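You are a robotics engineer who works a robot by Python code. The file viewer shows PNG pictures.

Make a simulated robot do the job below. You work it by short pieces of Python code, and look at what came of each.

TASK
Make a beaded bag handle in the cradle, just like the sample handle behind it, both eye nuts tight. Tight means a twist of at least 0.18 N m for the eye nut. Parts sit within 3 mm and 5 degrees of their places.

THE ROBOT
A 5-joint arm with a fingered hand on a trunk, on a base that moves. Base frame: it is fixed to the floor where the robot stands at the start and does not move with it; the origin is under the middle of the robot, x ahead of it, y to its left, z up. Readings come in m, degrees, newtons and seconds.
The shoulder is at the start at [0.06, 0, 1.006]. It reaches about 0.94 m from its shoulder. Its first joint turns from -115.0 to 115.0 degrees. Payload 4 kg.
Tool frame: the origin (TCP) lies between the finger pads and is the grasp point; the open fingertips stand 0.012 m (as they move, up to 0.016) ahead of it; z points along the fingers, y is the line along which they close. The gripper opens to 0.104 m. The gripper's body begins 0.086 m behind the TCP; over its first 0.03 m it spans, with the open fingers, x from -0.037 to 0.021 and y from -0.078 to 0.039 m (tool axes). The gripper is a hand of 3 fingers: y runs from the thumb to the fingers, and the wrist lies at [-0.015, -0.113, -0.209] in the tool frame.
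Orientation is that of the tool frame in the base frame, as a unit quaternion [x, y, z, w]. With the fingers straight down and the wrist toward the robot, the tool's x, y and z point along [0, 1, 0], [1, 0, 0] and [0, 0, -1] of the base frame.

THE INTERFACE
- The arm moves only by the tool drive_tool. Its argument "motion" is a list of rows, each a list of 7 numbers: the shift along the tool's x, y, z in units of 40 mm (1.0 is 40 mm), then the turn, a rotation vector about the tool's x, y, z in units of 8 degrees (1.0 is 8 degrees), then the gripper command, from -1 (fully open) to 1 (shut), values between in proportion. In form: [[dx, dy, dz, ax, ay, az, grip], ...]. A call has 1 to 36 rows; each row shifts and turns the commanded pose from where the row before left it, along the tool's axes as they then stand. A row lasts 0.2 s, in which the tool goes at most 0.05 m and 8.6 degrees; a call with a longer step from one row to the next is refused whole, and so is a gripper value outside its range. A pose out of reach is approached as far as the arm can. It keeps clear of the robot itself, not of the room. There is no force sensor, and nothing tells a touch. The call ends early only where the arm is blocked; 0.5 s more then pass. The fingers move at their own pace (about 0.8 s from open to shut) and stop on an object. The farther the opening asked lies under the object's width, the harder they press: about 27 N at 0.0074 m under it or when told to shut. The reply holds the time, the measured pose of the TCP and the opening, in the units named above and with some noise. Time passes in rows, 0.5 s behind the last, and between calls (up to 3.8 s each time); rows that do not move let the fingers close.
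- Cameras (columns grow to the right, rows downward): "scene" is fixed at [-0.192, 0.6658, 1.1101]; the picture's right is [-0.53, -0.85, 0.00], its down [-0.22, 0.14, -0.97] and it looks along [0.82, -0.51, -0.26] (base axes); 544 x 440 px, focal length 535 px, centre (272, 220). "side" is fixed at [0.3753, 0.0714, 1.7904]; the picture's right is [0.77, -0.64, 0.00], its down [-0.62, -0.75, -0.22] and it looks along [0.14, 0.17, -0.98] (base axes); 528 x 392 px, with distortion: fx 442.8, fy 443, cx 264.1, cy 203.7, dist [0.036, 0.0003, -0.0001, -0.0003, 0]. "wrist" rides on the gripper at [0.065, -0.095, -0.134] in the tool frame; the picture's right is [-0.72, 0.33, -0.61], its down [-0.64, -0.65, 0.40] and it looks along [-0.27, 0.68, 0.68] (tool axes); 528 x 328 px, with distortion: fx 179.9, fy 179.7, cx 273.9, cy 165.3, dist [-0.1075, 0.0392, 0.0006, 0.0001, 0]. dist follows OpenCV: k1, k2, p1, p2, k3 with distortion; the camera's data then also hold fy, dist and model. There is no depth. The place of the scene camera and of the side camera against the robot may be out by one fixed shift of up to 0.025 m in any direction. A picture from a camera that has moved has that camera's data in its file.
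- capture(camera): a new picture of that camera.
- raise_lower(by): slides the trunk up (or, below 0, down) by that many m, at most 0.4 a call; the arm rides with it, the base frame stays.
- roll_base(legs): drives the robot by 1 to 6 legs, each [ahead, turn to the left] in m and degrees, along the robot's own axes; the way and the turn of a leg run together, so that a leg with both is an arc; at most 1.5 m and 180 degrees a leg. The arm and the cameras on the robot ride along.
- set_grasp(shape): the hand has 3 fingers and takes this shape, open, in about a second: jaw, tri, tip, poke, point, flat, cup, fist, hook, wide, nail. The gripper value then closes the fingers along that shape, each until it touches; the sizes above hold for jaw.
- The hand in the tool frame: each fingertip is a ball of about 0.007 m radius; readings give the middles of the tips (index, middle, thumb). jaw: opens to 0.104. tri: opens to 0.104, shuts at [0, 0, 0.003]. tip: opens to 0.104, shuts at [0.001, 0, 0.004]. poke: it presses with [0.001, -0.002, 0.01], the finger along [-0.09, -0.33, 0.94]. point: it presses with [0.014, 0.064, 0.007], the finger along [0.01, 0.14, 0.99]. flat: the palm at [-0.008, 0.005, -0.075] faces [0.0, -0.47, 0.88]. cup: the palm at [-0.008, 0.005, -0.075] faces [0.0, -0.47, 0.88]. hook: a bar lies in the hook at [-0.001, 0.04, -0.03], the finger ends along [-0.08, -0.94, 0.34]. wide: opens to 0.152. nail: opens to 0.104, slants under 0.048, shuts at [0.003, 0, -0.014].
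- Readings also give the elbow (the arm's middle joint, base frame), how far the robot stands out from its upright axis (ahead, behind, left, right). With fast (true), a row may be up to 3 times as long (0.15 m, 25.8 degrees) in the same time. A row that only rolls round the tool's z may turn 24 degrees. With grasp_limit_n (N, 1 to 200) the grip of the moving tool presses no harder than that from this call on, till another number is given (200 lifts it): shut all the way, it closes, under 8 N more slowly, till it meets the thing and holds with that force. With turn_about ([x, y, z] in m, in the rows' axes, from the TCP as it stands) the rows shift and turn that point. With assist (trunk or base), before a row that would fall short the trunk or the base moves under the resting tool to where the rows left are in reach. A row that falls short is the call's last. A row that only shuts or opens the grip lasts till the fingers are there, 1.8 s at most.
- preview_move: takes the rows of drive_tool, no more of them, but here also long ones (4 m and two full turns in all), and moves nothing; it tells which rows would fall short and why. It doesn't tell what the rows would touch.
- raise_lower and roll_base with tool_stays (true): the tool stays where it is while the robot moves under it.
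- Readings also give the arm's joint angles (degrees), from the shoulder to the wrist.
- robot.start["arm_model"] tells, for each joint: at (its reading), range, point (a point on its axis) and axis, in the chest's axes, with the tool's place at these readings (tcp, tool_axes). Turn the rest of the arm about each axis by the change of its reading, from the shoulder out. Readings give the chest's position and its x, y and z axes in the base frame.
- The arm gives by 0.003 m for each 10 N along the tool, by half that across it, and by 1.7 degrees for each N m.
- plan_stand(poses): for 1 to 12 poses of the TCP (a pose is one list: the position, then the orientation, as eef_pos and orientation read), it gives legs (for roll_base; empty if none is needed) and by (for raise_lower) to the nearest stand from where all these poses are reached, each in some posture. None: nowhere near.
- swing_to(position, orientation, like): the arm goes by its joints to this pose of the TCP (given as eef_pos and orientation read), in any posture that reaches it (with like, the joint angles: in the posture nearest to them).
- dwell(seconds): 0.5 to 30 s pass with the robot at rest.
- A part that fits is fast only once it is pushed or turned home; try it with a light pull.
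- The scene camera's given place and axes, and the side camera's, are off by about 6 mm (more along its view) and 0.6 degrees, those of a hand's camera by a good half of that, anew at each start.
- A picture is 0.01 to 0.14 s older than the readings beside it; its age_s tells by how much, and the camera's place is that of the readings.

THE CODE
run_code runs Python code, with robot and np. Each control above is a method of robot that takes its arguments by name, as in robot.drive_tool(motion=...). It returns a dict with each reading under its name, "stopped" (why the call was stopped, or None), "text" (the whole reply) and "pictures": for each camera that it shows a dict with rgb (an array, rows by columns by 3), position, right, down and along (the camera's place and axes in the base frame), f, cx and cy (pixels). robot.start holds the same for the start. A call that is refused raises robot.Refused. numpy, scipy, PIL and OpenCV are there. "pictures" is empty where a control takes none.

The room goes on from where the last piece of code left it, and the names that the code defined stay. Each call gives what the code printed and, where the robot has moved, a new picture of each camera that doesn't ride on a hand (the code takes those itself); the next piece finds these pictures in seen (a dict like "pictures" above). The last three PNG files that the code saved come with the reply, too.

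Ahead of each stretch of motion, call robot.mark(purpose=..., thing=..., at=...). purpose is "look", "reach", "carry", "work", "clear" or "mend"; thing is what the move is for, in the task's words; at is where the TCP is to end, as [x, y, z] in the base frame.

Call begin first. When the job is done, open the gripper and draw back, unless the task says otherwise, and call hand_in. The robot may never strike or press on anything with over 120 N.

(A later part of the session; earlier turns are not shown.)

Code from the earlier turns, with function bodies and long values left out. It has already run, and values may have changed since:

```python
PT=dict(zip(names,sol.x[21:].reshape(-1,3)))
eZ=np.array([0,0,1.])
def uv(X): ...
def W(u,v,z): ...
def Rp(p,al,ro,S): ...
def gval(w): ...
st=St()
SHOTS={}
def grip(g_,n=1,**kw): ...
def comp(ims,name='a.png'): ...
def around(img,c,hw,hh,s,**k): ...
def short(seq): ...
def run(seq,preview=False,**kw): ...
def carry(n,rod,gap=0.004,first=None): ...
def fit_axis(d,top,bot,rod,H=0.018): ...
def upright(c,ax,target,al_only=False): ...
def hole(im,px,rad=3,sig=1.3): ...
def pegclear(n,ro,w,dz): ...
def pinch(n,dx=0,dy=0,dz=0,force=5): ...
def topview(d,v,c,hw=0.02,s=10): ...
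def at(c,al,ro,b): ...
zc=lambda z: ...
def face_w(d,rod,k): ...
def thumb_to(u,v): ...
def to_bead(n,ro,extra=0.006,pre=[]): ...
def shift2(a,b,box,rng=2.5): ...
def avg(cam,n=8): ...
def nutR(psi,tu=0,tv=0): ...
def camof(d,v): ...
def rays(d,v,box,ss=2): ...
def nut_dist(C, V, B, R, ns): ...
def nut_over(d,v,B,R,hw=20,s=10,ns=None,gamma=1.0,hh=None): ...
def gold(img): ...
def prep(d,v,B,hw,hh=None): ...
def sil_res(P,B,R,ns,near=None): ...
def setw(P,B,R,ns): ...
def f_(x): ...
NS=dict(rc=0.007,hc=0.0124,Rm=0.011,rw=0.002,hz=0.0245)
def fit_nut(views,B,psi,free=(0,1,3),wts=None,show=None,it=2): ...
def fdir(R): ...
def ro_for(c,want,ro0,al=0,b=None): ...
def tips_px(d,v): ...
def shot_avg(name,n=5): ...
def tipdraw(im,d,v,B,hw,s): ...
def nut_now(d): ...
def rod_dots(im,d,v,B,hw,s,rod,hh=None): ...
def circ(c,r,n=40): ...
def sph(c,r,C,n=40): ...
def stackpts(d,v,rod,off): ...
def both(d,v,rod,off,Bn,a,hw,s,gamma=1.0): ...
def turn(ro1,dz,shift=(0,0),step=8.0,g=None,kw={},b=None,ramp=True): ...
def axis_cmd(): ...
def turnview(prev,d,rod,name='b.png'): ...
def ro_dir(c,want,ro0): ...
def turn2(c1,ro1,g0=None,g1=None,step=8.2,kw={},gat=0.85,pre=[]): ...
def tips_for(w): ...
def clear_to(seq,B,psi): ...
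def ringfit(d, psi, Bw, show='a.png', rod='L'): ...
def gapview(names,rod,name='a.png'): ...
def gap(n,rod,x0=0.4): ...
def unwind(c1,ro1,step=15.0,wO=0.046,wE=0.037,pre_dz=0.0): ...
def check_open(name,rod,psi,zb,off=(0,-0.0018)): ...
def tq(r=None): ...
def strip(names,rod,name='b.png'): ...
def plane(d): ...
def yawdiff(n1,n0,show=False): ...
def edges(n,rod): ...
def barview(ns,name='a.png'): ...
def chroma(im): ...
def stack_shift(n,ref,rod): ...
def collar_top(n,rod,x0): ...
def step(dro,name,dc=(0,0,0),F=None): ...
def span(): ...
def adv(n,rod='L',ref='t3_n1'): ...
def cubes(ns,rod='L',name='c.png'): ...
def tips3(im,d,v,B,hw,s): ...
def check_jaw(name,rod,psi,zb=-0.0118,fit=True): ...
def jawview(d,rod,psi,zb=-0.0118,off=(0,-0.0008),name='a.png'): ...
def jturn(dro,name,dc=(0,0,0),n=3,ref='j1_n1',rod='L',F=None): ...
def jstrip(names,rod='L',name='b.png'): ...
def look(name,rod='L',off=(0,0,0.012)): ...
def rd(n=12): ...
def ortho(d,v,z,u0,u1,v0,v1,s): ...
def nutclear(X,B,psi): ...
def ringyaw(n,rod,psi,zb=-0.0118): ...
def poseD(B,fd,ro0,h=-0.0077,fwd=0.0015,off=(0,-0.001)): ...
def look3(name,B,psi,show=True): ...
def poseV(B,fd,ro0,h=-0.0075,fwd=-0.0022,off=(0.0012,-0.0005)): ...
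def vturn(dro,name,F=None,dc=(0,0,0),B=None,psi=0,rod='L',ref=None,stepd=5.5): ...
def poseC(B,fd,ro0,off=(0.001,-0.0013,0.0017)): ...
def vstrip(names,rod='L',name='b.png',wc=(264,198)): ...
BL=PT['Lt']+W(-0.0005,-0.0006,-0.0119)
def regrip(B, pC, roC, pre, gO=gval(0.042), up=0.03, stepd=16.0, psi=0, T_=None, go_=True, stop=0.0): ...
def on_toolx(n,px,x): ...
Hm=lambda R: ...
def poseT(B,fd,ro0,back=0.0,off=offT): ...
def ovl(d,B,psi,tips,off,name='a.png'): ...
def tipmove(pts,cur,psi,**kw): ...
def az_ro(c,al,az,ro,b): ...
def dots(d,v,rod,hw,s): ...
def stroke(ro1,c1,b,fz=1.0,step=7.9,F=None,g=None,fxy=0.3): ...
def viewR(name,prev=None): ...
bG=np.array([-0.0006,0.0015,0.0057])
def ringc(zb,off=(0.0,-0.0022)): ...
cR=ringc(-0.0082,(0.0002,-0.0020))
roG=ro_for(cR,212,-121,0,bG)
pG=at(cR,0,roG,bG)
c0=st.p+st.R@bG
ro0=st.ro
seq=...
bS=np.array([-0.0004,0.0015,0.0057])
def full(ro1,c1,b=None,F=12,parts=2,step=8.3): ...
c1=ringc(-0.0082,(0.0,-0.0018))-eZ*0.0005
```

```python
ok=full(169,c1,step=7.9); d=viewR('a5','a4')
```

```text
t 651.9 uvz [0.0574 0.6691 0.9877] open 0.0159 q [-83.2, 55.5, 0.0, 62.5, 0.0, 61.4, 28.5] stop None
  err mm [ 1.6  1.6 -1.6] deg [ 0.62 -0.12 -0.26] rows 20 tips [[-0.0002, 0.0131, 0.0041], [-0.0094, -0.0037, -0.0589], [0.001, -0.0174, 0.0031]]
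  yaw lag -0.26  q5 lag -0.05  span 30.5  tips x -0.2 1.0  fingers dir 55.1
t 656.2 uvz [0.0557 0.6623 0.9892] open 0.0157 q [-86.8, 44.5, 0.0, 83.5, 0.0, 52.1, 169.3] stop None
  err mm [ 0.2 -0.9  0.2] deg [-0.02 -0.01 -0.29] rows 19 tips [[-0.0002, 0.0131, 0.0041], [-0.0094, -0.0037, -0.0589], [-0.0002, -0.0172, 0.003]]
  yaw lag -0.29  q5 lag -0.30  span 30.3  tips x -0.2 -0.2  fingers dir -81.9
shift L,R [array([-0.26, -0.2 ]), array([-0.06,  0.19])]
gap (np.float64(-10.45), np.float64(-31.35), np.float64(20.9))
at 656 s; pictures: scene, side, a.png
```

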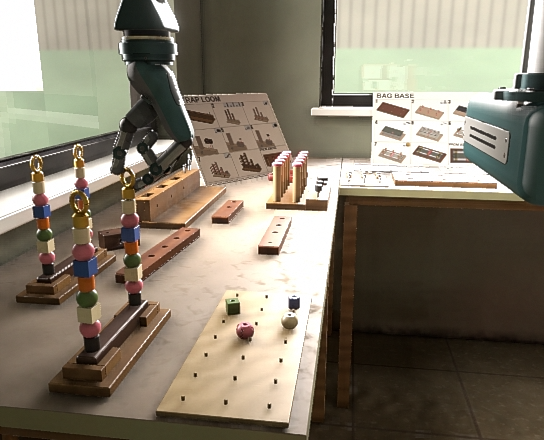

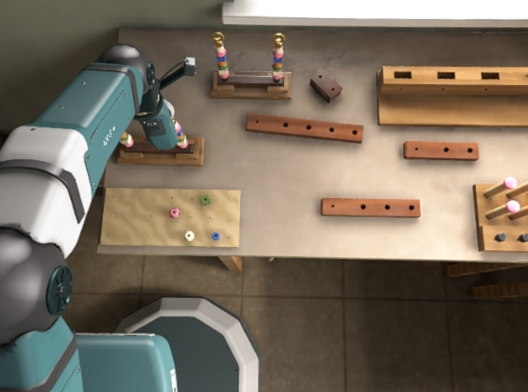

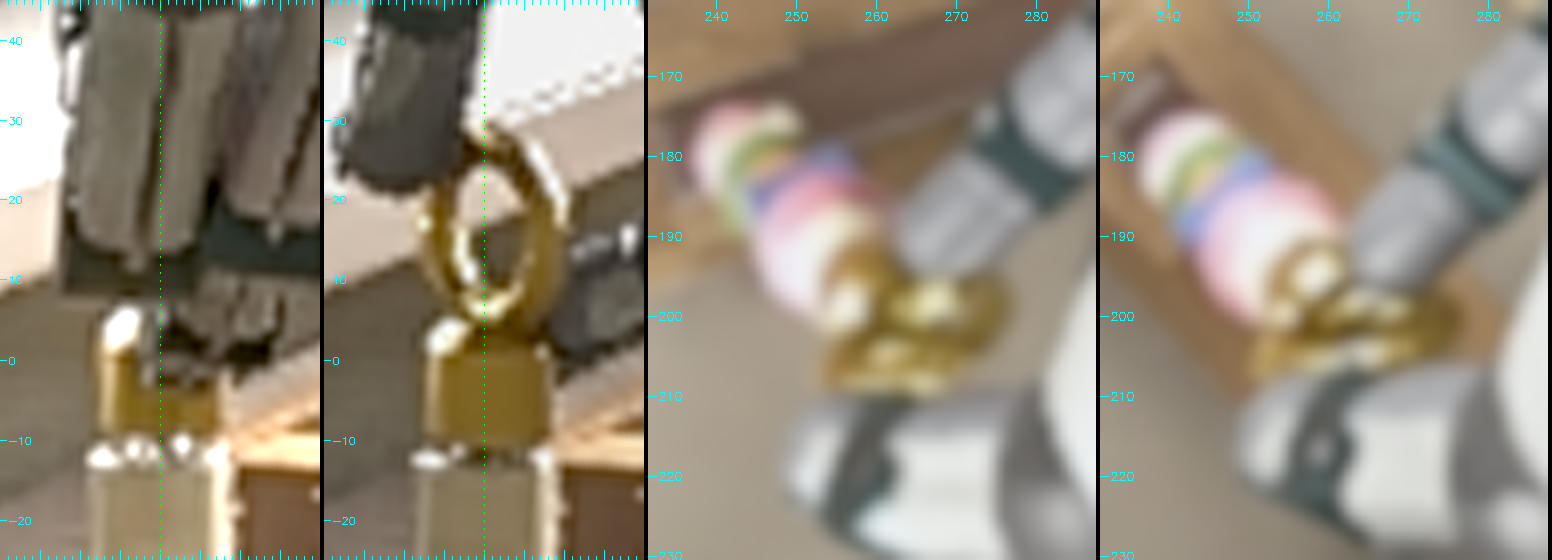

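```python
def unwind2(c1,ro1,b=None,step=15.0,wO=0.046,wE=0.037):
    b=bG if b is None else b
    c0=st.p+st.R@b; ro0=st.ro; D=abs(ro1-ro0); head=[0.25,0.6]; tail=[0.7,0.4,0.12]
    n=max(0,int(np.ceil(D/step-sum(head)-sum(tail)))); w=np.array(head+[1.0]*n+tail); f=np.cumsum(w)/w.sum()
    seq=[(st.p,0,ro0,gval(wO))]+[(at(c0+(c1-c0)*min(1,3*x),0,ro0+(ro1-ro0)*x,b),0,ro0+(ro1-ro0)*x,gval(wO if i<len(f)-2 else wE)) for i,x in enumerate(f)]
    s_=short(seq)
    if s_: raise RuntimeError(s_)
    return run(seq,fast=True)
zb=-0.0089; cR=ringc(zb,(0.0,-0.0018))
robot.mark(purpose="reach",thing="second eye nut",at=at(cR,0,-170,bG).tolist())
unwind2(cR,-170); d,Bf,ps=check_open('a6','R',-120,zb,off=(0,-0.0018)); print([np.round(stack_shift('a6','rodR',r_),2) for r_ in 'LR'])
```

```text
t 662.9 uvz [0.0536 0.6628 0.988 ] open 0.0366 q [-88.1, 45.2, 0.0, 82.2, 0.0, 52.3, -170.0] stop None
  err mm [-1.3 -0.3 -0.8] deg [ 0.3  -0.05  0.04] rows 27 tips [[-0.0003, 0.024, 0.0028], [-0.0091, -0.0048, -0.0485], [-0.0006, -0.0248, 0.0027]]
nut [0.0548 0.666  0.9589] yaw,tilt [-118.3    0.     0. ] mse 0.227
lead 16.7 ring centre in tool [-0.7  1.   6.1] axis [ 0.  -1.2 -8.4] gap (np.float64(-11.65), np.float64(-31.25), np.float64(19.6))
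[array([-0.16, -1.23]), array([-0.13, -0.93])]
at 663 s; pictures: scene, side, a.png
```

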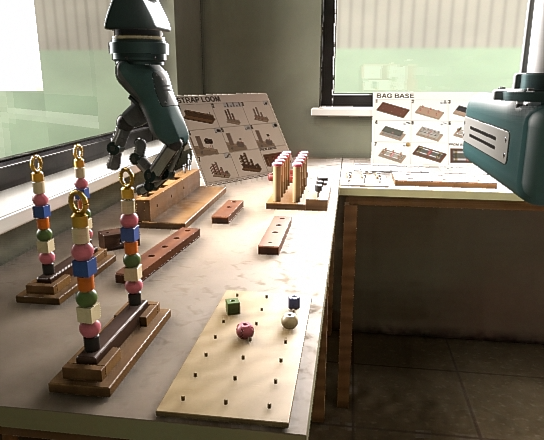

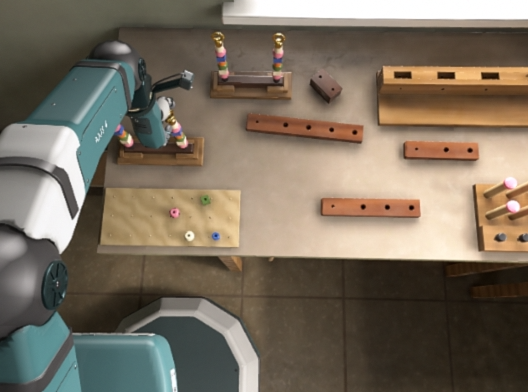

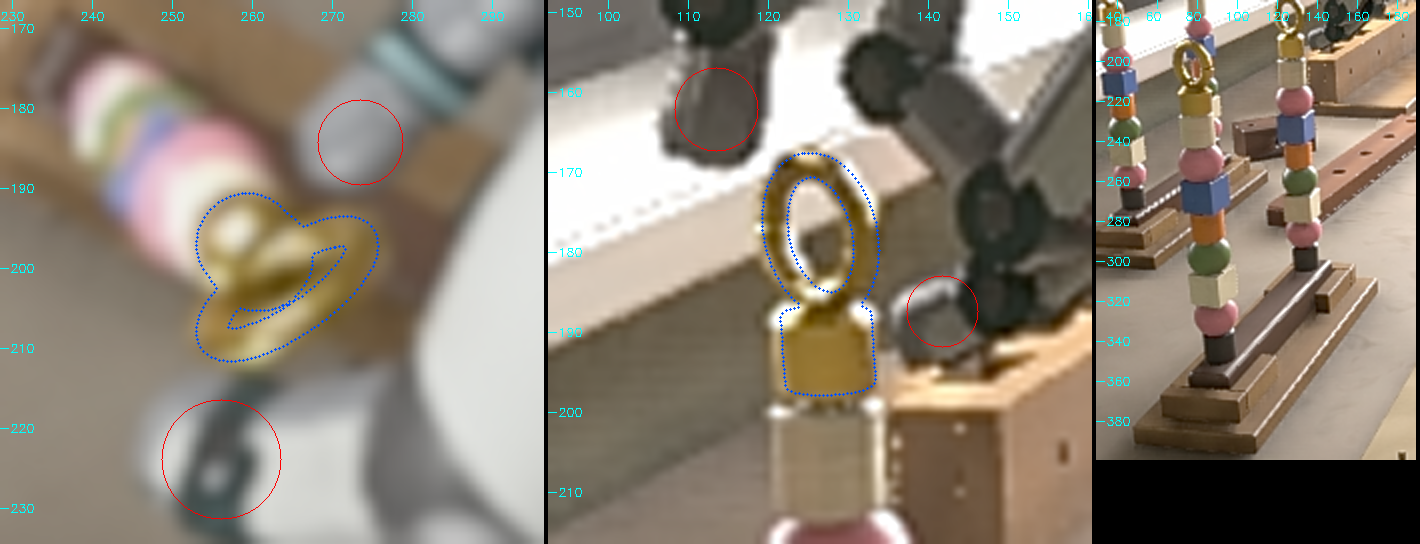

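```python
for n in ['a5','a6']: print(n,collar_top(n,'R',0.0),stack_shift(n,'rodR','R'))
for n in ['t3_n1','u1_n1','u2_n1','u4_n1','u5_n1','u7_n1']: print(n,collar_top(n,'L',0.3),stack_shift(n,'t3_n1','L'))
c1=ringc(zb,(0.0,-0.0014))-eZ*0.0008
robot.mark(purpose="work",thing="second eye nut",at=at(c1,0,169,bS).tolist())
r=grip(1.0,grasp_limit_n=6)
if 27<span()<37.5:
    ok=full(169,c1,step=7.9)
d=viewR('a7','a6')
```

```text
a5 (np.float64(0.6099917602884041), np.float32(1.6605946)) (np.float64(-0.06361563775249746), np.float64(0.1857985796417294))
a6 (np.float64(1.0221017452675862), np.float32(2.831602)) (np.float64(-0.1327777710296898), np.float64(-0.9346957058924907))
t3_n1 (np.float64(1.3040685274146546), np.float32(1.9017279)) (np.float64(2.1418468021394688e-06), np.float64(-2.5125628922317844e-05))
u1_n1 (np.float64(0.879252802025893), np.float32(2.175467)) (np.float64(-0.05508321838391783), np.float64(-0.43333073242464604))
u2_n1 (np.float64(0.13346398043355415), np.float32(3.121425)) (np.float64(-0.18519087658189282), np.float64(0.19353348887688604))
u4_n1 (np.float64(-0.8694920621197157), np.float32(3.3130856)) (np.float64(0.34593294769978833), np.float64(-0.5051274424832135))
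u5_n1 (np.float64(-0.8702461498016063), np.float32(3.0533383)) (np.float64(0.26407940131282626), np.float64(0.20979673599895587))
u7_n1 (np.float64(-1.86061180744229), np.float32(2.8342354)) (np.float64(-0.2563350662967716), np.float64(0.12103640007341276))
t 664.4 uvz [0.0535 0.663  0.9879] open 0.0212 q [-88.2, 45.2, 0.0, 82.2, 0.0, 52.4, -170.0] stop None
  err mm [-1.4 -0.1 -0.9] tips [[0.0004, 0.0175, 0.0041], [-0.0082, -0.003, -0.0525], [0.0, -0.0181, 0.0025]]
t 669.4 uvz [0.0543 0.6674 0.9878] open 0.0195 q [-84.5, 57.6, 0.0, 58.6, 0.0, 63.3, 4.5] stop None
  err mm [-0.5 -0.6 -0.6] deg [ 0.43 -0.16 -0.05] rows 23 tips [[0.0, 0.0148, 0.0029], [-0.008, -0.0017, -0.0586], [0.0011, -0.0166, 0.003]]
  yaw lag -0.05  q5 lag -0.10  span 31.4  tips x 0.0 1.1  fingers dir 80.4
t 674.3 uvz [0.0542 0.6624 0.9889] open 0.0191 q [-86.9, 44.4, 0.0, 83.4, 0.0, 52.1, 169.1] stop None
  err mm [-1.3 -1.3  0.9] deg [-0.04 -0.06 -0.15] rows 22 tips [[0.0, 0.0148, 0.0029], [-0.008, -0.0017, -0.0586], [0.0008, -0.0153, 0.0035]]
  yaw lag -0.15  q5 lag -0.10  span 30.1  tips x 0.0 0.8  fingers dir -81.9
shift L,R [array([-0.45,  0.25]), array([0.36, 0.6 ])]
gap (np.float64(-11.85), np.float64(-30.85), np.float64(19.0))
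at 674 s; pictures: scene, side, a.png
```

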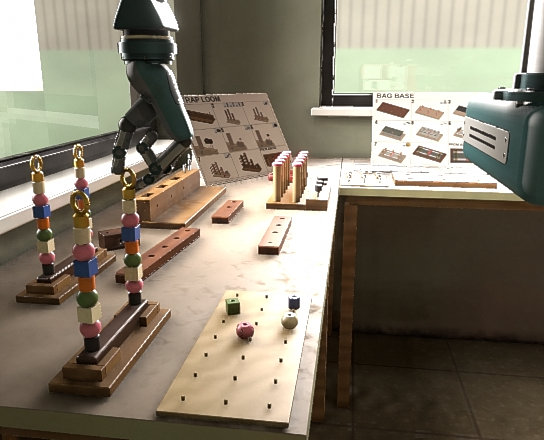

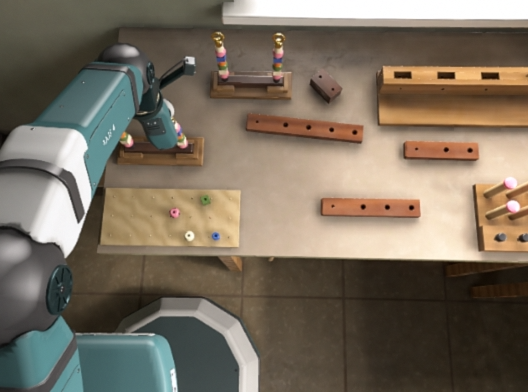

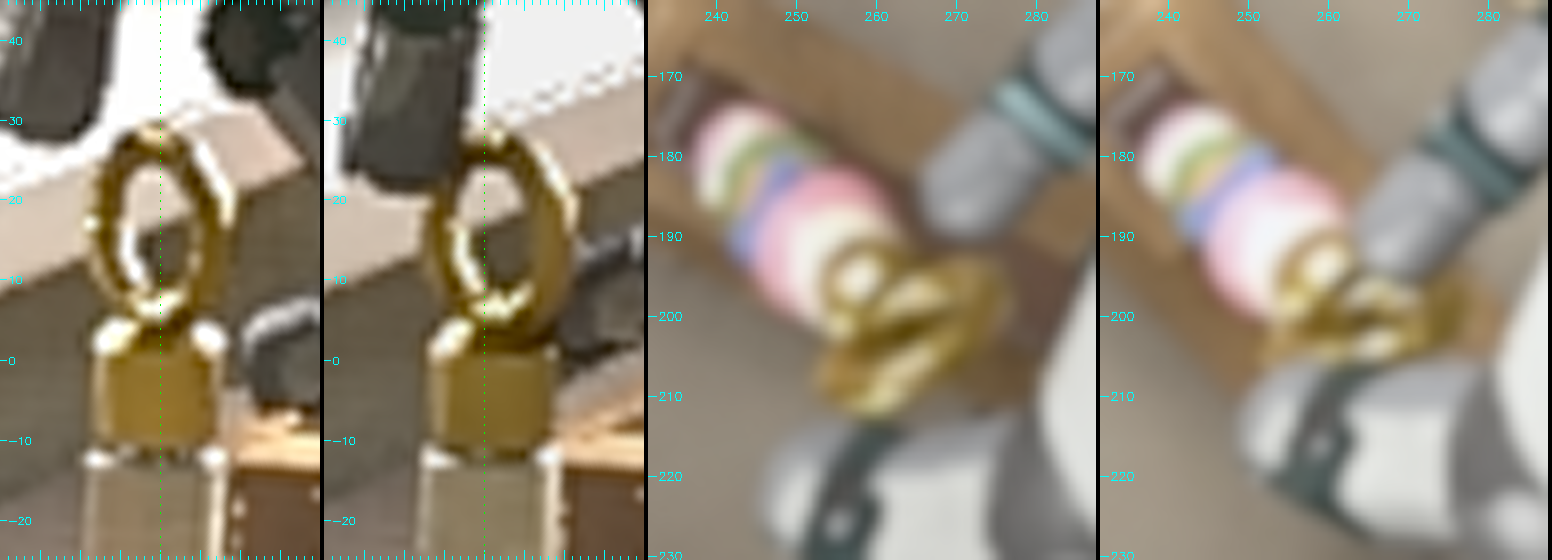

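```python
zb=-0.0096; cR=ringc(zb,(0.0,-0.0016))
robot.mark(purpose="reach",thing="second eye nut",at=at(cR,0,-170,bG).tolist())
unwind2(cR,-170); d,Bf,ps=check_open('a8','R',-118,zb,off=(0,-0.0016)); print([np.round(stack_shift('a8','rodR',r_),2) for r_ in 'LR'],collar_top('a8','R',0.0))
```

```text
t 681.0 uvz [0.0538 0.6637 0.9875] open 0.0387 q [-88.2, 45.1, 0.0, 82.3, 0.0, 52.3, -169.8] stop None
  err mm [-1.1  0.3 -0.6] deg [ 0.18 -0.01 -0.17] rows 27 tips [[-0.0004, 0.0246, 0.0045], [-0.0088, -0.0037, -0.047], [-0.0002, -0.0242, 0.0027]]
nut [0.0563 0.6662 0.9582] yaw,tilt [-114.2    0.     0. ] mse 0.326
lead 12.6 ring centre in tool [0.7 0.8 6.2] axis [ 1.5 -1.  -9.1] gap (np.float64(-13.25), np.float64(-31.25), np.float64(18.0))
[array([-0.18, -1.22]), array([-0.05, -0.41])] (np.float64(0.21464431090894281), np.float32(2.1747108))
at 681 s; pictures: scene, side, a.png
```

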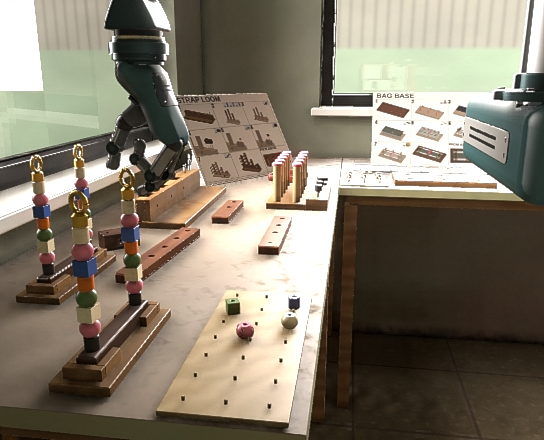

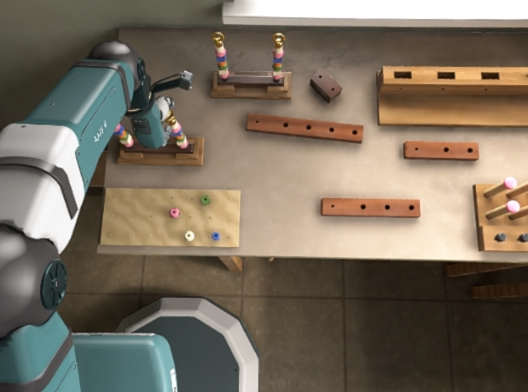

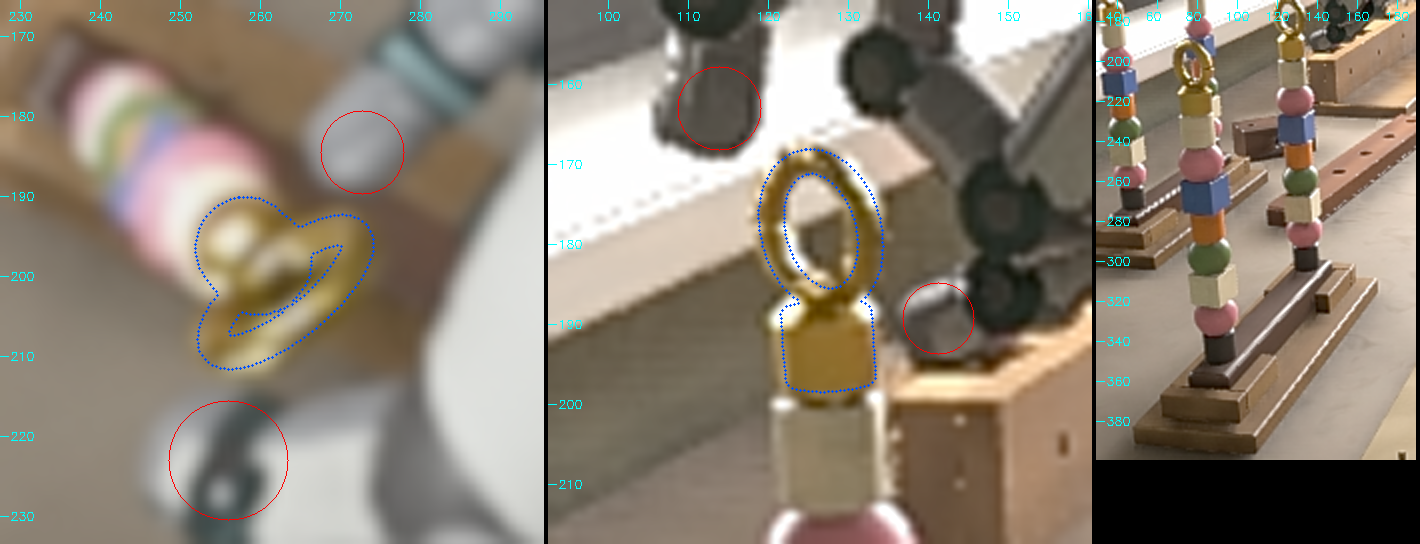

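```python
p1=st.p+st.R[:,0]*0.0017-eZ*0.0003
r=run([(st.p+(p1-st.p)*0.7,0,st.ro,st.g),(p1,0,st.ro,st.g)])
d,Bf,ps=check_open('a9','R',-114,zb,off=(0.001,-0.0012))
xr=(st.R.T@(Bf+eZ*NS['hz']-st.p))[0]*1000
if -1.6<xr<0.1:
    c1=ringc(zb,(0.0006,-0.0014))-eZ*0.0010
    robot.mark(purpose="work",thing="second eye nut",at=at(c1,0,169,bS).tolist())
    r=grip(1.0,grasp_limit_n=6)
    if 27<span()<37.5:
        ok=full(169,c1,step=7.9)
    d=viewR('a10','a9'); cubes(['rodR','a9','a10'],'R')
```

```text
t 681.5 uvz [0.0553 0.6636 0.9871] open 0.0395 q [-88.1, 45.2, 0.0, 82.2, 0.0, 52.4, -169.8] stop None
  err mm [-1.3  0.6 -0.7] deg [ 0.21 -0.   -0.06] rows 2 tips [[-0.0001, 0.0259, 0.0035], [-0.0088, -0.0037, -0.047], [0.0004, -0.0262, 0.0032]]
nut [0.0571 0.6655 0.9582] yaw,tilt [-114.8    0.     0. ] mse 0.3
lead 13.0 ring centre in tool [0.  1.  5.7] axis [ 2.3 -1.7 -9.1] gap (np.float64(-13.35), np.float64(-31.25), np.float64(17.9))
t 683.0 uvz [0.0547 0.6634 0.9888] open 0.0243 q [-88.1, 45.1, 0.0, 82.3, 0.0, 52.4, -169.8] stop None
  err mm [-1.9  0.4  1. ] tips [[-0.0001, 0.0162, 0.0033], [-0.0088, -0.0041, -0.0494], [0.0003, -0.018, 0.0029]]
t 688.1 uvz [0.0526 0.6684 0.9897] open 0.0105 q [-84.6, 57.7, 0.0, 58.2, 0.0, 63.9, 4.6] stop None
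  err mm [-2.7  0.3  2.2] deg [ 0.25 -0.03 -0.19] rows 23 tips [[0.0023, 0.0051, 0.0015], [-0.0092, -0.0018, -0.0595], [-0.0004, -0.0109, 0.0017]]
  yaw lag -0.19  q5 lag -0.20  span 16.0  tips x 2.3 -0.4  fingers dir 80.3
GRIP LOST
shift L,R [array([ 1.99, -2.68]), array([ 0.81, -2.77])]
gap (np.float64(-11.45), np.float64(-29.65), np.float64(18.2))
at 688 s; pictures: scene, side, a.png, c.png
```

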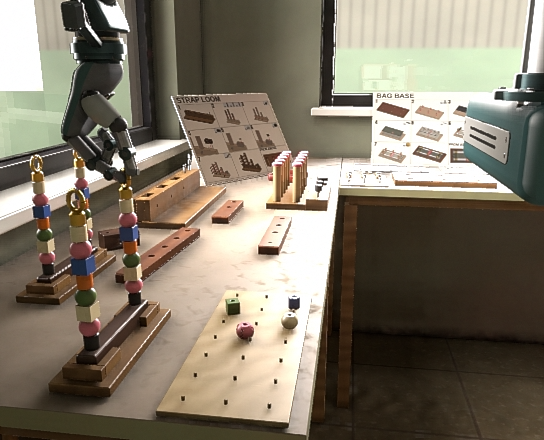

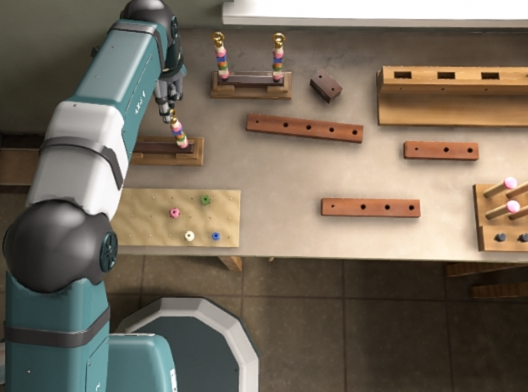

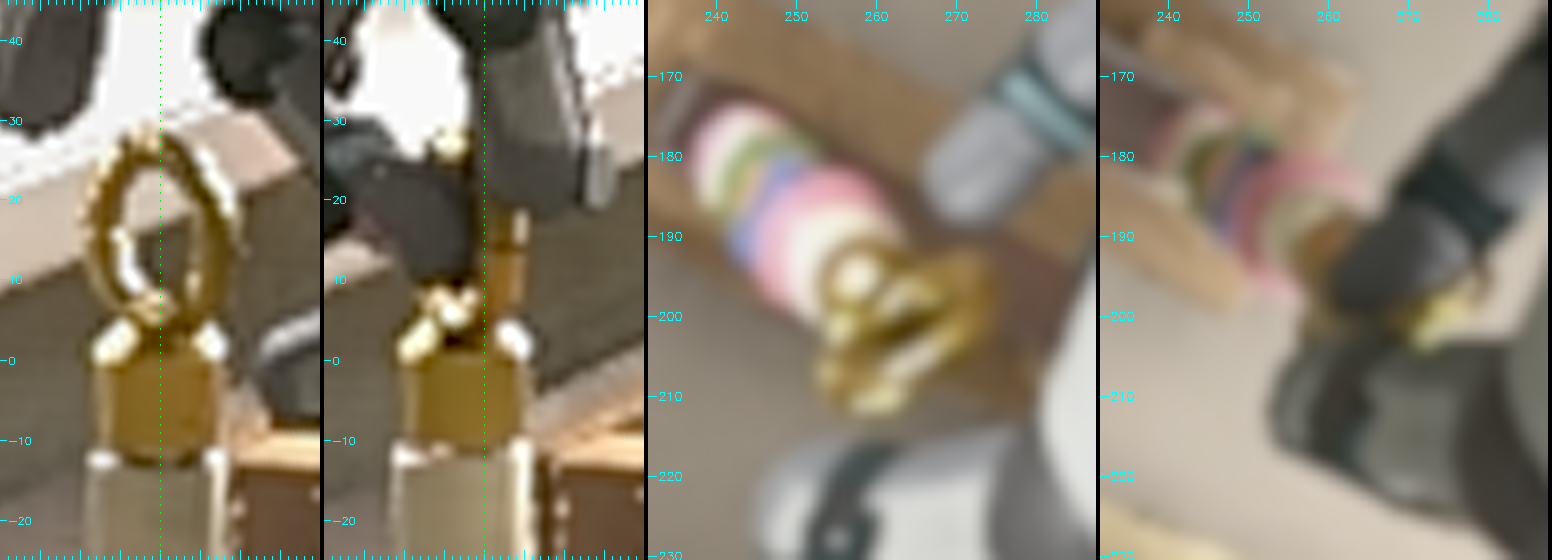

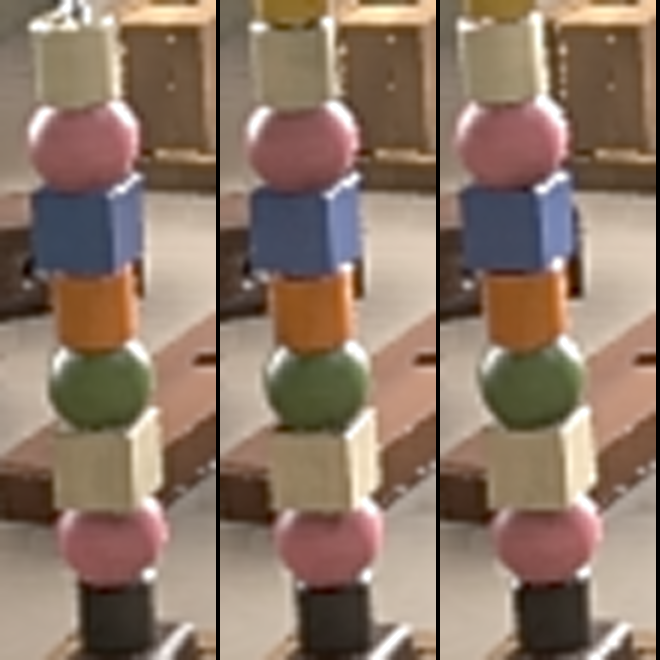

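```python
bK=np.array([-0.0023,0.0070,0.0055])
def lturn(ro1,c1,b,F=None,step=7.9,fxy=0.4):
    c0=st.p+st.R@b; ro0=st.ro; D=abs(ro1-ro0); head=[0.45,0.8]; tail=[0.7,0.3]
    n=max(0,int(np.ceil(D/step-sum(head)-sum(tail)))); w=np.array(head+[1.0]*n+tail); f=np.cumsum(w)/w.sum()
    seq=[(at(c0+(c1-c0)*min(1,x/fxy),0,ro0+(ro1-ro0)*x,b),0,ro0+(ro1-ro0)*x,st.g) for x in f]
    s_=short(seq)
    if s_: raise RuntimeError(s_)
    r=run(seq,**({} if F is None else dict(grasp_limit_n=F))); tq(); return r
def lookR(name,psi,zb):
    B=PT['Rt']+W(0.0,-0.0002,zb)
    d=look3(name,B,psi); print('shift L,R',[np.round(stack_shift(name,'rodR',r_),2) for r_ in 'LR'],'top',np.round(collar_top(name,'R',stack_shift(name,'rodR','R')[1]),2)); return d
cK=ringc(-0.0102,(0.0005,-0.0014)); print(uv(cK-(st.p+st.R@bK))*1000)
robot.mark(purpose="work",thing="second eye nut",at=at(cK,0,169,bK).tolist())
lturn(55,cK,bK); d=lookR('a11',fdir(st.R)-35,-0.0104)
```

```text
[-2.73069431 -4.12958322  3.21076822]
t 690.1 uvz [0.0511 0.6663 0.991 ] open 0.0079 q [-82.9, 51.7, 0.0, 69.3, 0.0, 58.7, 55.2] stop None
  err mm [-1.1 -0.5  0.3] deg [ 0.37 -0.07 -0.11] rows 9 tips [[0.0026, 0.0056, 0.0029], [-0.0092, -0.0018, -0.0595], [0.001, -0.0111, 0.0017]]
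  yaw lag -0.11  q5 lag -0.20  span 16.7  tips x 2.6 1.0  fingers dir 28.1
tips in ring frame (s,n,h) [[-2.9, 2.5, 4.0], [29.8, 11.0, 58.2], [-12.3, -6.0, 15.0]] axis in tool (readings) [-1.1 13.8 12.3]
shift L,R [array([ 0.19, -0.84]), array([0.4 , 0.13])] top [1.97 1.53]
at 690 s; pictures: scene, side, a.png
```

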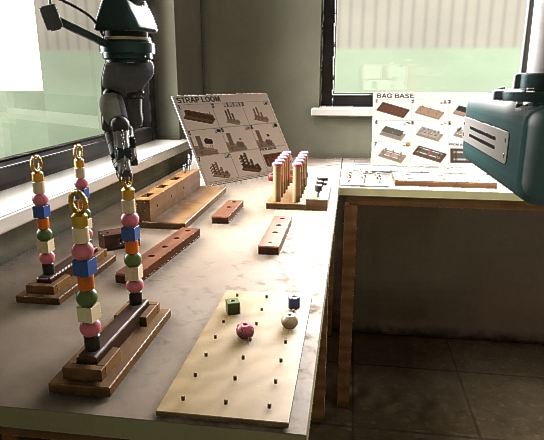

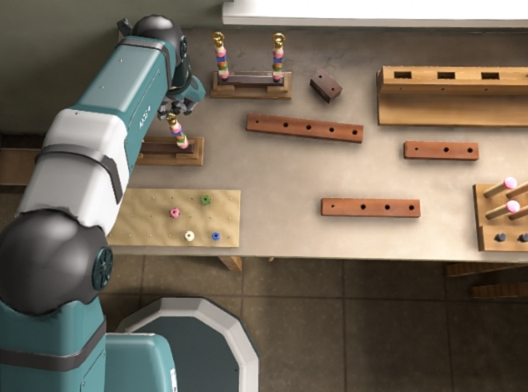

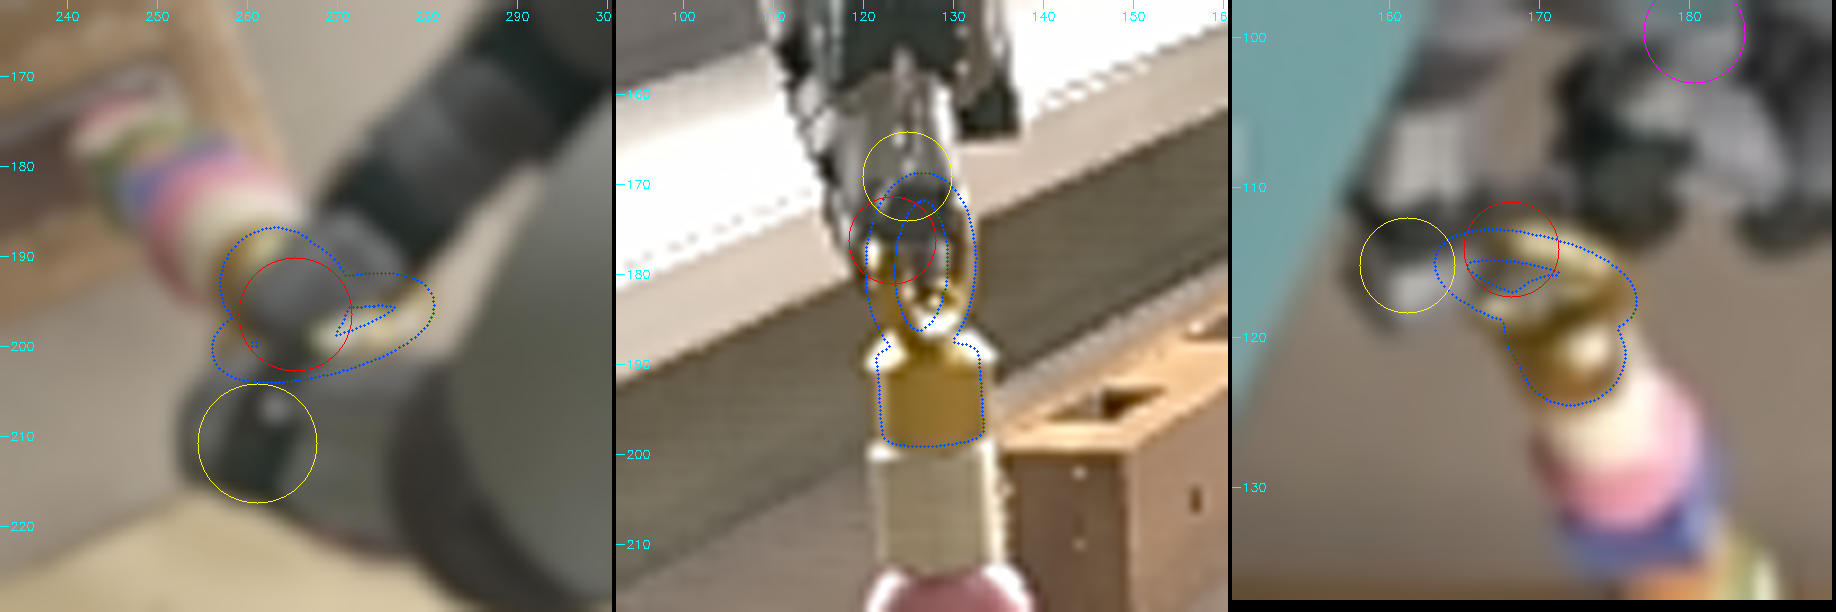

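```python
cK2=cK-eZ*0.0003
lturn(169,cK2,bK); d=lookR('a12',fdir(st.R)-31,-0.0107); cubes(['rodR','a9','a12'],'R')
comp([around(SHOTS[n]['wrist'],(266,196),20,20,10,gamma=0.6) for n in['a10','a11','a12','c3_n1','e2']],'b.png')
```

```text
t 693.9 uvz [0.055  0.667  0.9916] open 0.0073 q [-86.8, 44.9, 0.0, 82.1, 0.0, 52.8, 169.1] stop None
  err mm [-2.2 -1.4  1.2] deg [ 0.08 -0.05  0.1 ] rows 17 tips [[0.0017, 0.0052, 0.0016], [-0.0092, -0.0018, -0.0595], [0.0013, -0.0098, 0.0025]]
  yaw lag 0.10  q5 lag -0.10  span 15.0  tips x 1.7 1.3  fingers dir -82.0
tips in ring frame (s,n,h) [[1.8, 3.3, 6.1], [34.1, 10.0, 59.1], [-8.8, -3.5, 14.4]] axis in tool (readings) [-0.2 11.5 15.2]
shift L,R [array([-0.  , -0.18]), array([0.43, 0.83])] top [-0.58  2.06]
at 694 s; pictures: scene, side, a.png, c.png
```

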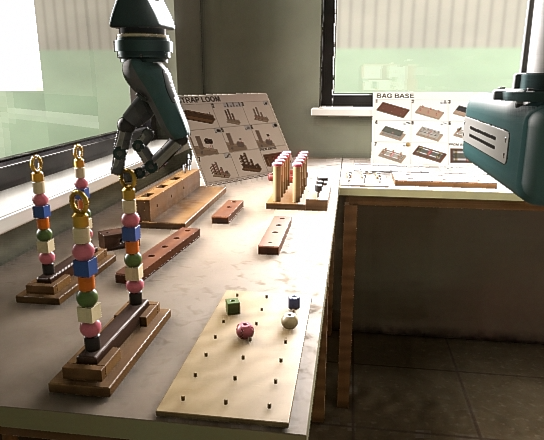

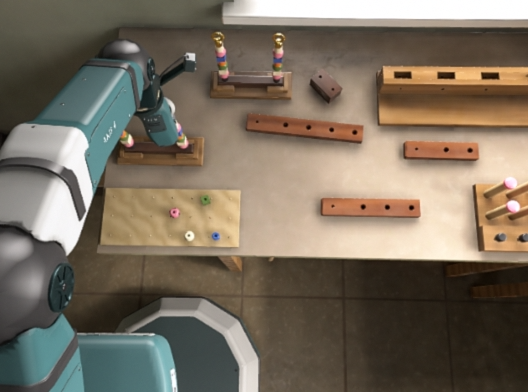

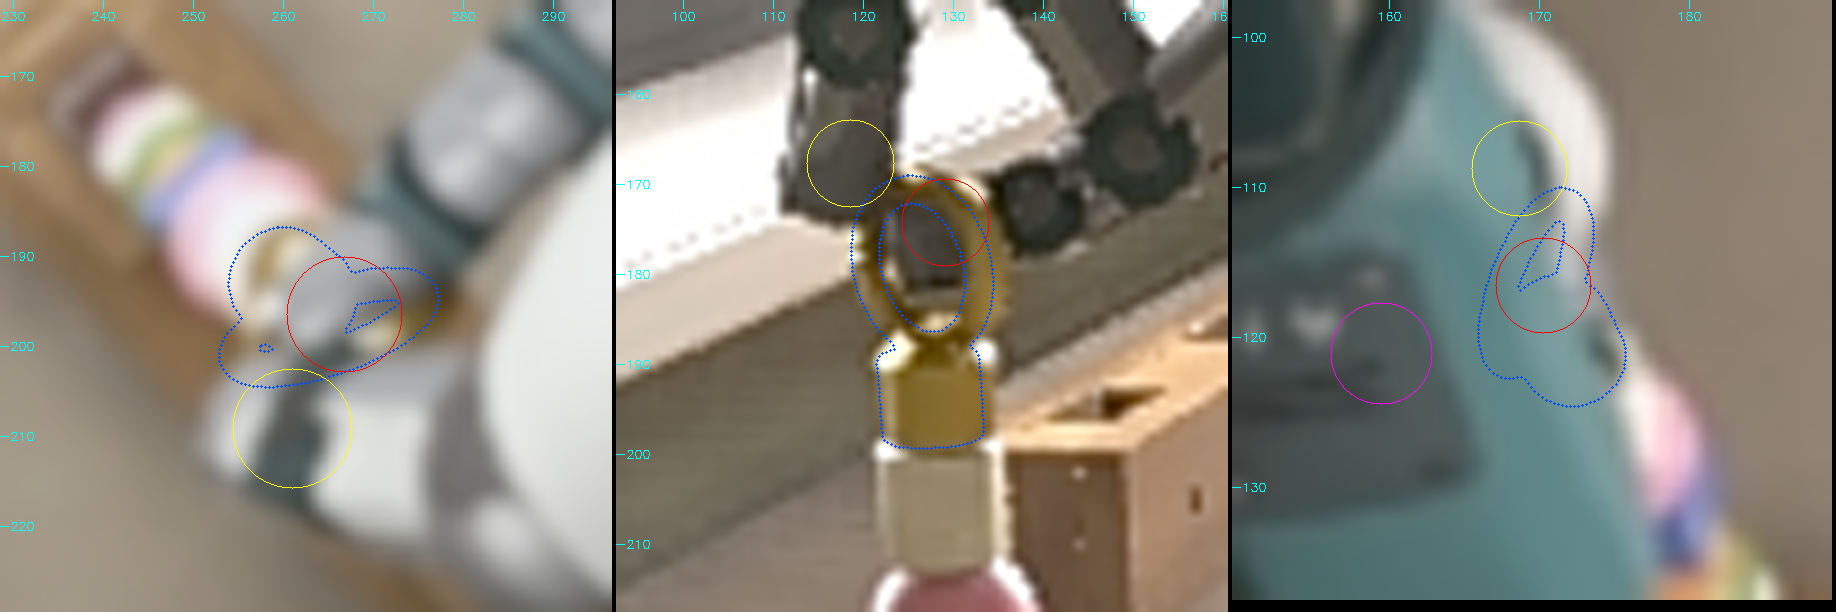

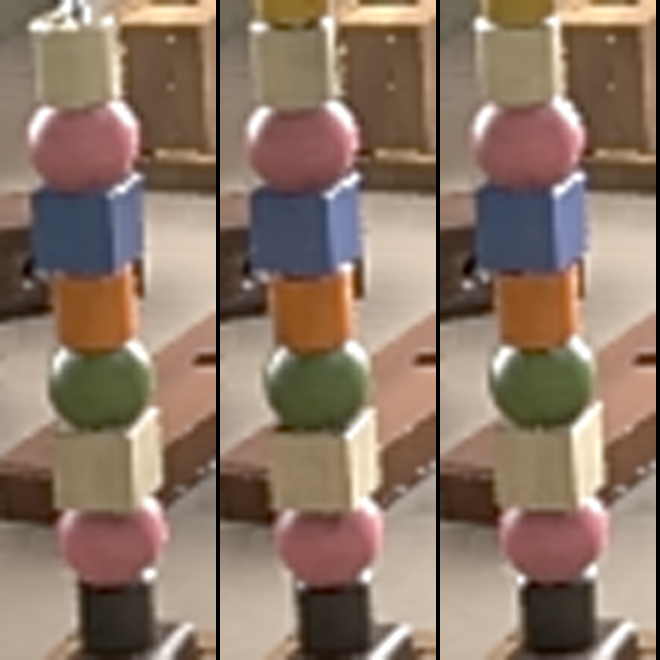

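```python
psiR=-112; BR=PT['Rt']+W(0.0003,-0.0003,-0.0108)
def to_link(B,psi,theta,ro_guess,off=(0.0008,-0.0006,0.0005),wE=0.034,step=14.0):
    pC,roC=poseC(B,psi+90-theta,ro_guess,off=off); RC=Rp(pC,0,roC,st.S); cE=pC+RC@bG
    cM=B+eZ*NS['hz']+W(0,-0.001,0.0015); c0=st.p+st.R@bG; ro0=st.ro; D=abs(roC-ro0)
    head=[0.3,0.5,0.7]; tail=[0.7,0.4,0.15]; n=max(0,int(np.ceil(D/step-sum(head)-sum(tail)))); w=np.array(head+[1.0]*n+tail); f=np.cumsum(w)/w.sum(); seq=[]
    for i,x in enumerate(f):
        a_=np.clip((i)/3.0,0,1); e_=np.clip((x*D-(D-38))/38,0,1); ro=ro0+(roC-ro0)*x
        c=c0+(cM-c0)*a_+(cE-cM)*e_; seq.append((at(c,0,ro,bG),0,ro,gval(0.046 if i<len(f)-2 else wE)))
    seq.append(seq[-1]); print(clear_to(seq,B,psi).T,short(seq)); return seq
seq=to_link(BR,psiR,36,-40); print(seq[-1][2],len(seq))
```

```text
[[ 6.3  7.8  9.1 10.1 10.   9.8  9.6  9.3  9.1  8.9  7.5  6.6  6.6  7.5
   8.4  8.6  8.7  8.9  9.2  9.4  9.7  9.9  9.   8.2  8.1  8.5  8.   6.8
   5.7  3.   3.2  3.2]
 [18.2 17.  16.1 16.  16.9 17.3 17.3 16.8 16.  15.1 14.3 13.9 13.9 14.4
  15.3 16.3 17.3 17.9 18.  17.4 16.4 15.1 14.  13.  12.6 12.6 14.6 18.5
  21.  16.4 16.9 16.9]] would fall short: row 27, 28, 29, 30, 31, 32 (row 27: joint 5 at its end (1 is at the shoulder); short by 0.002 m and 12.0 degrees; another posture of the arm reaches the last pose; with assist the robot looks for a place from which the rows are in reach)
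-216.5634154516041 32
at 694 s; pictures: scene, side
```

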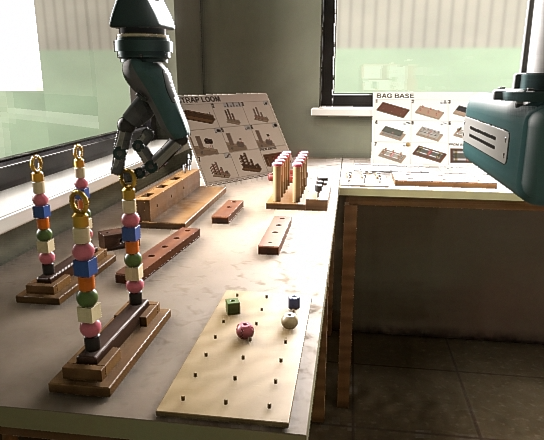

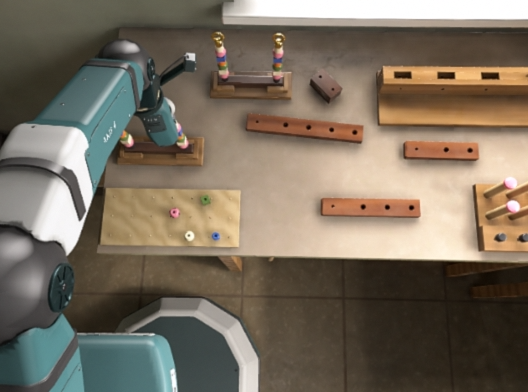

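```python
psiR=68
seq=to_link(BR,psiR,36,-40); seq=[(st.p,0,st.ro-2,gval(0.046))]+seq
print(seq[-1][2],len(seq),short(seq))
if not short(seq):
    robot.mark(purpose="reach",thing="second eye nut",at=seq[-1][0].tolist())
    r=run(seq,fast=True); tq(); d=lookR('a13',psiR,-0.0108)
    Bf,a_=fit_nut([(d,'wrist',24)],BR+W(0,-0.001,0.0005),psiR); print(np.round(st.R.T@(Bf+eZ*NS['hz']-st.p)*1000,1))
    Bf,a_=fit_nut([(SHOTS['e0'],'wrist',24)],BL+W(0,-0.001,0.0005),-82); print(np.round(SHOTS['e0']['cmd'][1].T@(Bf+eZ*NS['hz']-SHOTS['e0']['cmd'][0])*1000,1))
```

```text
[[ 6.3  7.8  9.1 10.1 10.   9.8  9.6  9.3  9.1  8.9  7.6  6.6  6.6  5.9
   5.   3.9  1.7  1.9  1.9]
 [18.2 17.  16.1 16.  16.8 17.3 17.3 16.8 16.  15.1 14.3 13.9 13.9 15.9
  19.8 22.4 17.9 18.4 18.4]] None
-34.85777166005923 20 None
t 698.4 uvz [0.0537 0.6602 0.9966] open 0.0339 q [-86.9, 56.4, 0.0, 59.6, 0.0, 63.7, -34.7] stop None
  err mm [-1.3 -1.1  3.2] deg [ 0.34  0.01 -0.09] rows 20 tips [[0.0004, 0.0244, 0.0035], [-0.0088, -0.0037, -0.0472], [0.0001, -0.0249, 0.0025]]
  yaw lag -0.09  q5 lag -0.16  span 49.3  tips x 0.4 0.1  fingers dir 122.0
tips in ring frame (s,n,h) [[3.1, 12.8, -1.8], [15.3, 13.9, 55.6], [-19.4, -18.8, 28.6]] axis in tool (readings) [-4.6 18.7 16.2]
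shift L,R [array([0.07, 0.09]), array([0.29, 0.78])] top [-0.45  4.26]
nut [0.0551 0.6647 0.957 ] yaw,tilt [66.8  0.   0. ] mse 0.293
[-2.   9.4  7.9]
nut [-0.0674  0.6639  0.9558] yaw,tilt [-82.9   0.    0. ] mse 0.345
[-2.3  9.8  9.1]
at 698 s; pictures: scene, side, a.png
```

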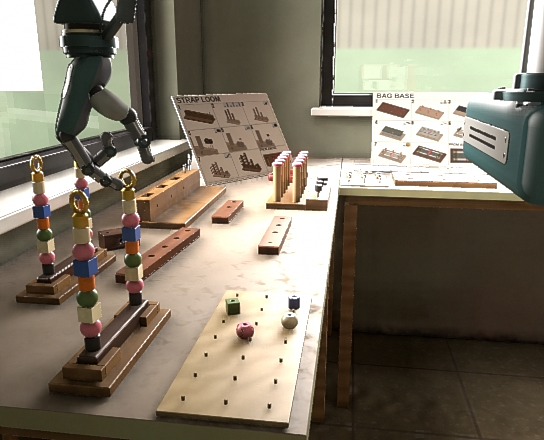

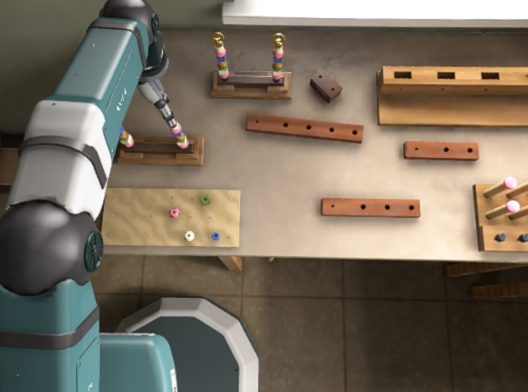

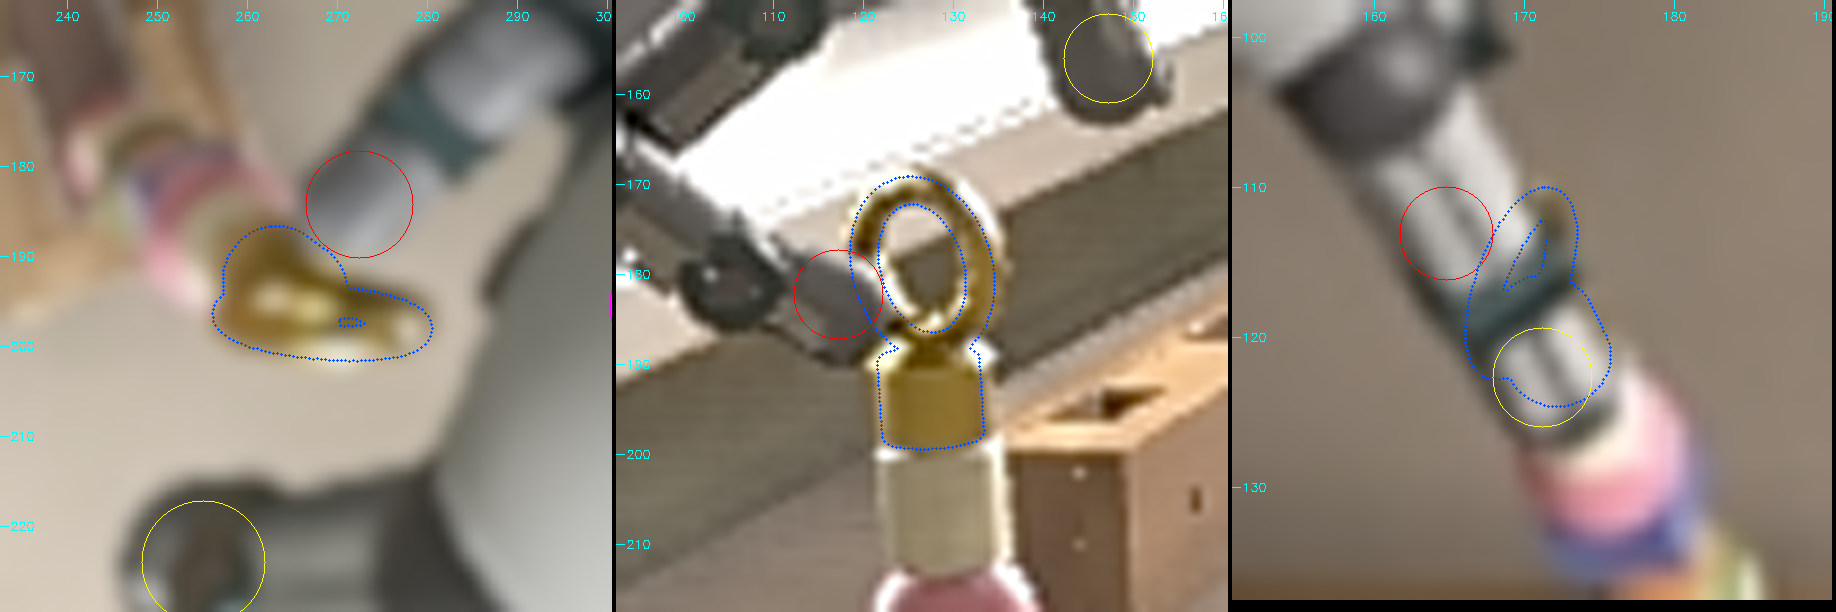

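```python
p0=st.p.copy(); ro=st.ro
robot.mark(purpose="work",thing="second eye nut",at=(p0-eZ*0.004).tolist())
seq=[(p0-eZ*0.0005,0,ro,gval(0.020)),(p0-eZ*0.0018,0,ro,gval(0.011)),(p0-eZ*0.0033,0,ro,gval(0.005)),(p0-eZ*0.004,0,ro,1.0),(p0-eZ*0.004,0,ro,1.0)]
r=run(seq,grasp_limit_n=10); tq(); d=lookR('a14',66,-0.0108)
print(np.round(st.R.T@(ringc(-0.0108,(0.0003,-0.0018))-st.p)*1000,1))
```

```text
t 700.5 uvz [0.0529 0.6603 0.9922] open 0.0099 q [-86.9, 56.7, 0.0, 59.7, 0.0, 63.3, -34.6] stop None
  err mm [-2.  -1.   2.8] deg [ 0.31  0.04 -0.34] rows 5 tips [[0.0013, 0.0073, 0.0031], [-0.0092, -0.0024, -0.0571], [-0.0002, -0.0112, 0.0017]]
  yaw lag -0.34  q5 lag -0.26  span 18.5  tips x 1.3 -0.2  fingers dir 122.0
tips in ring frame (s,n,h) [[-5.8, 3.0, 4.4], [18.9, 20.8, 58.3], [-12.3, -9.4, 16.6]] axis in tool (readings) [-5.2 15.6 13. ]
shift L,R [array([-0.04,  1.13]), array([0.28, 2.12])] top [-0.46  6.11]
[-2.3  7.5  4.3]
at 700 s; pictures: scene, side, a.png
```

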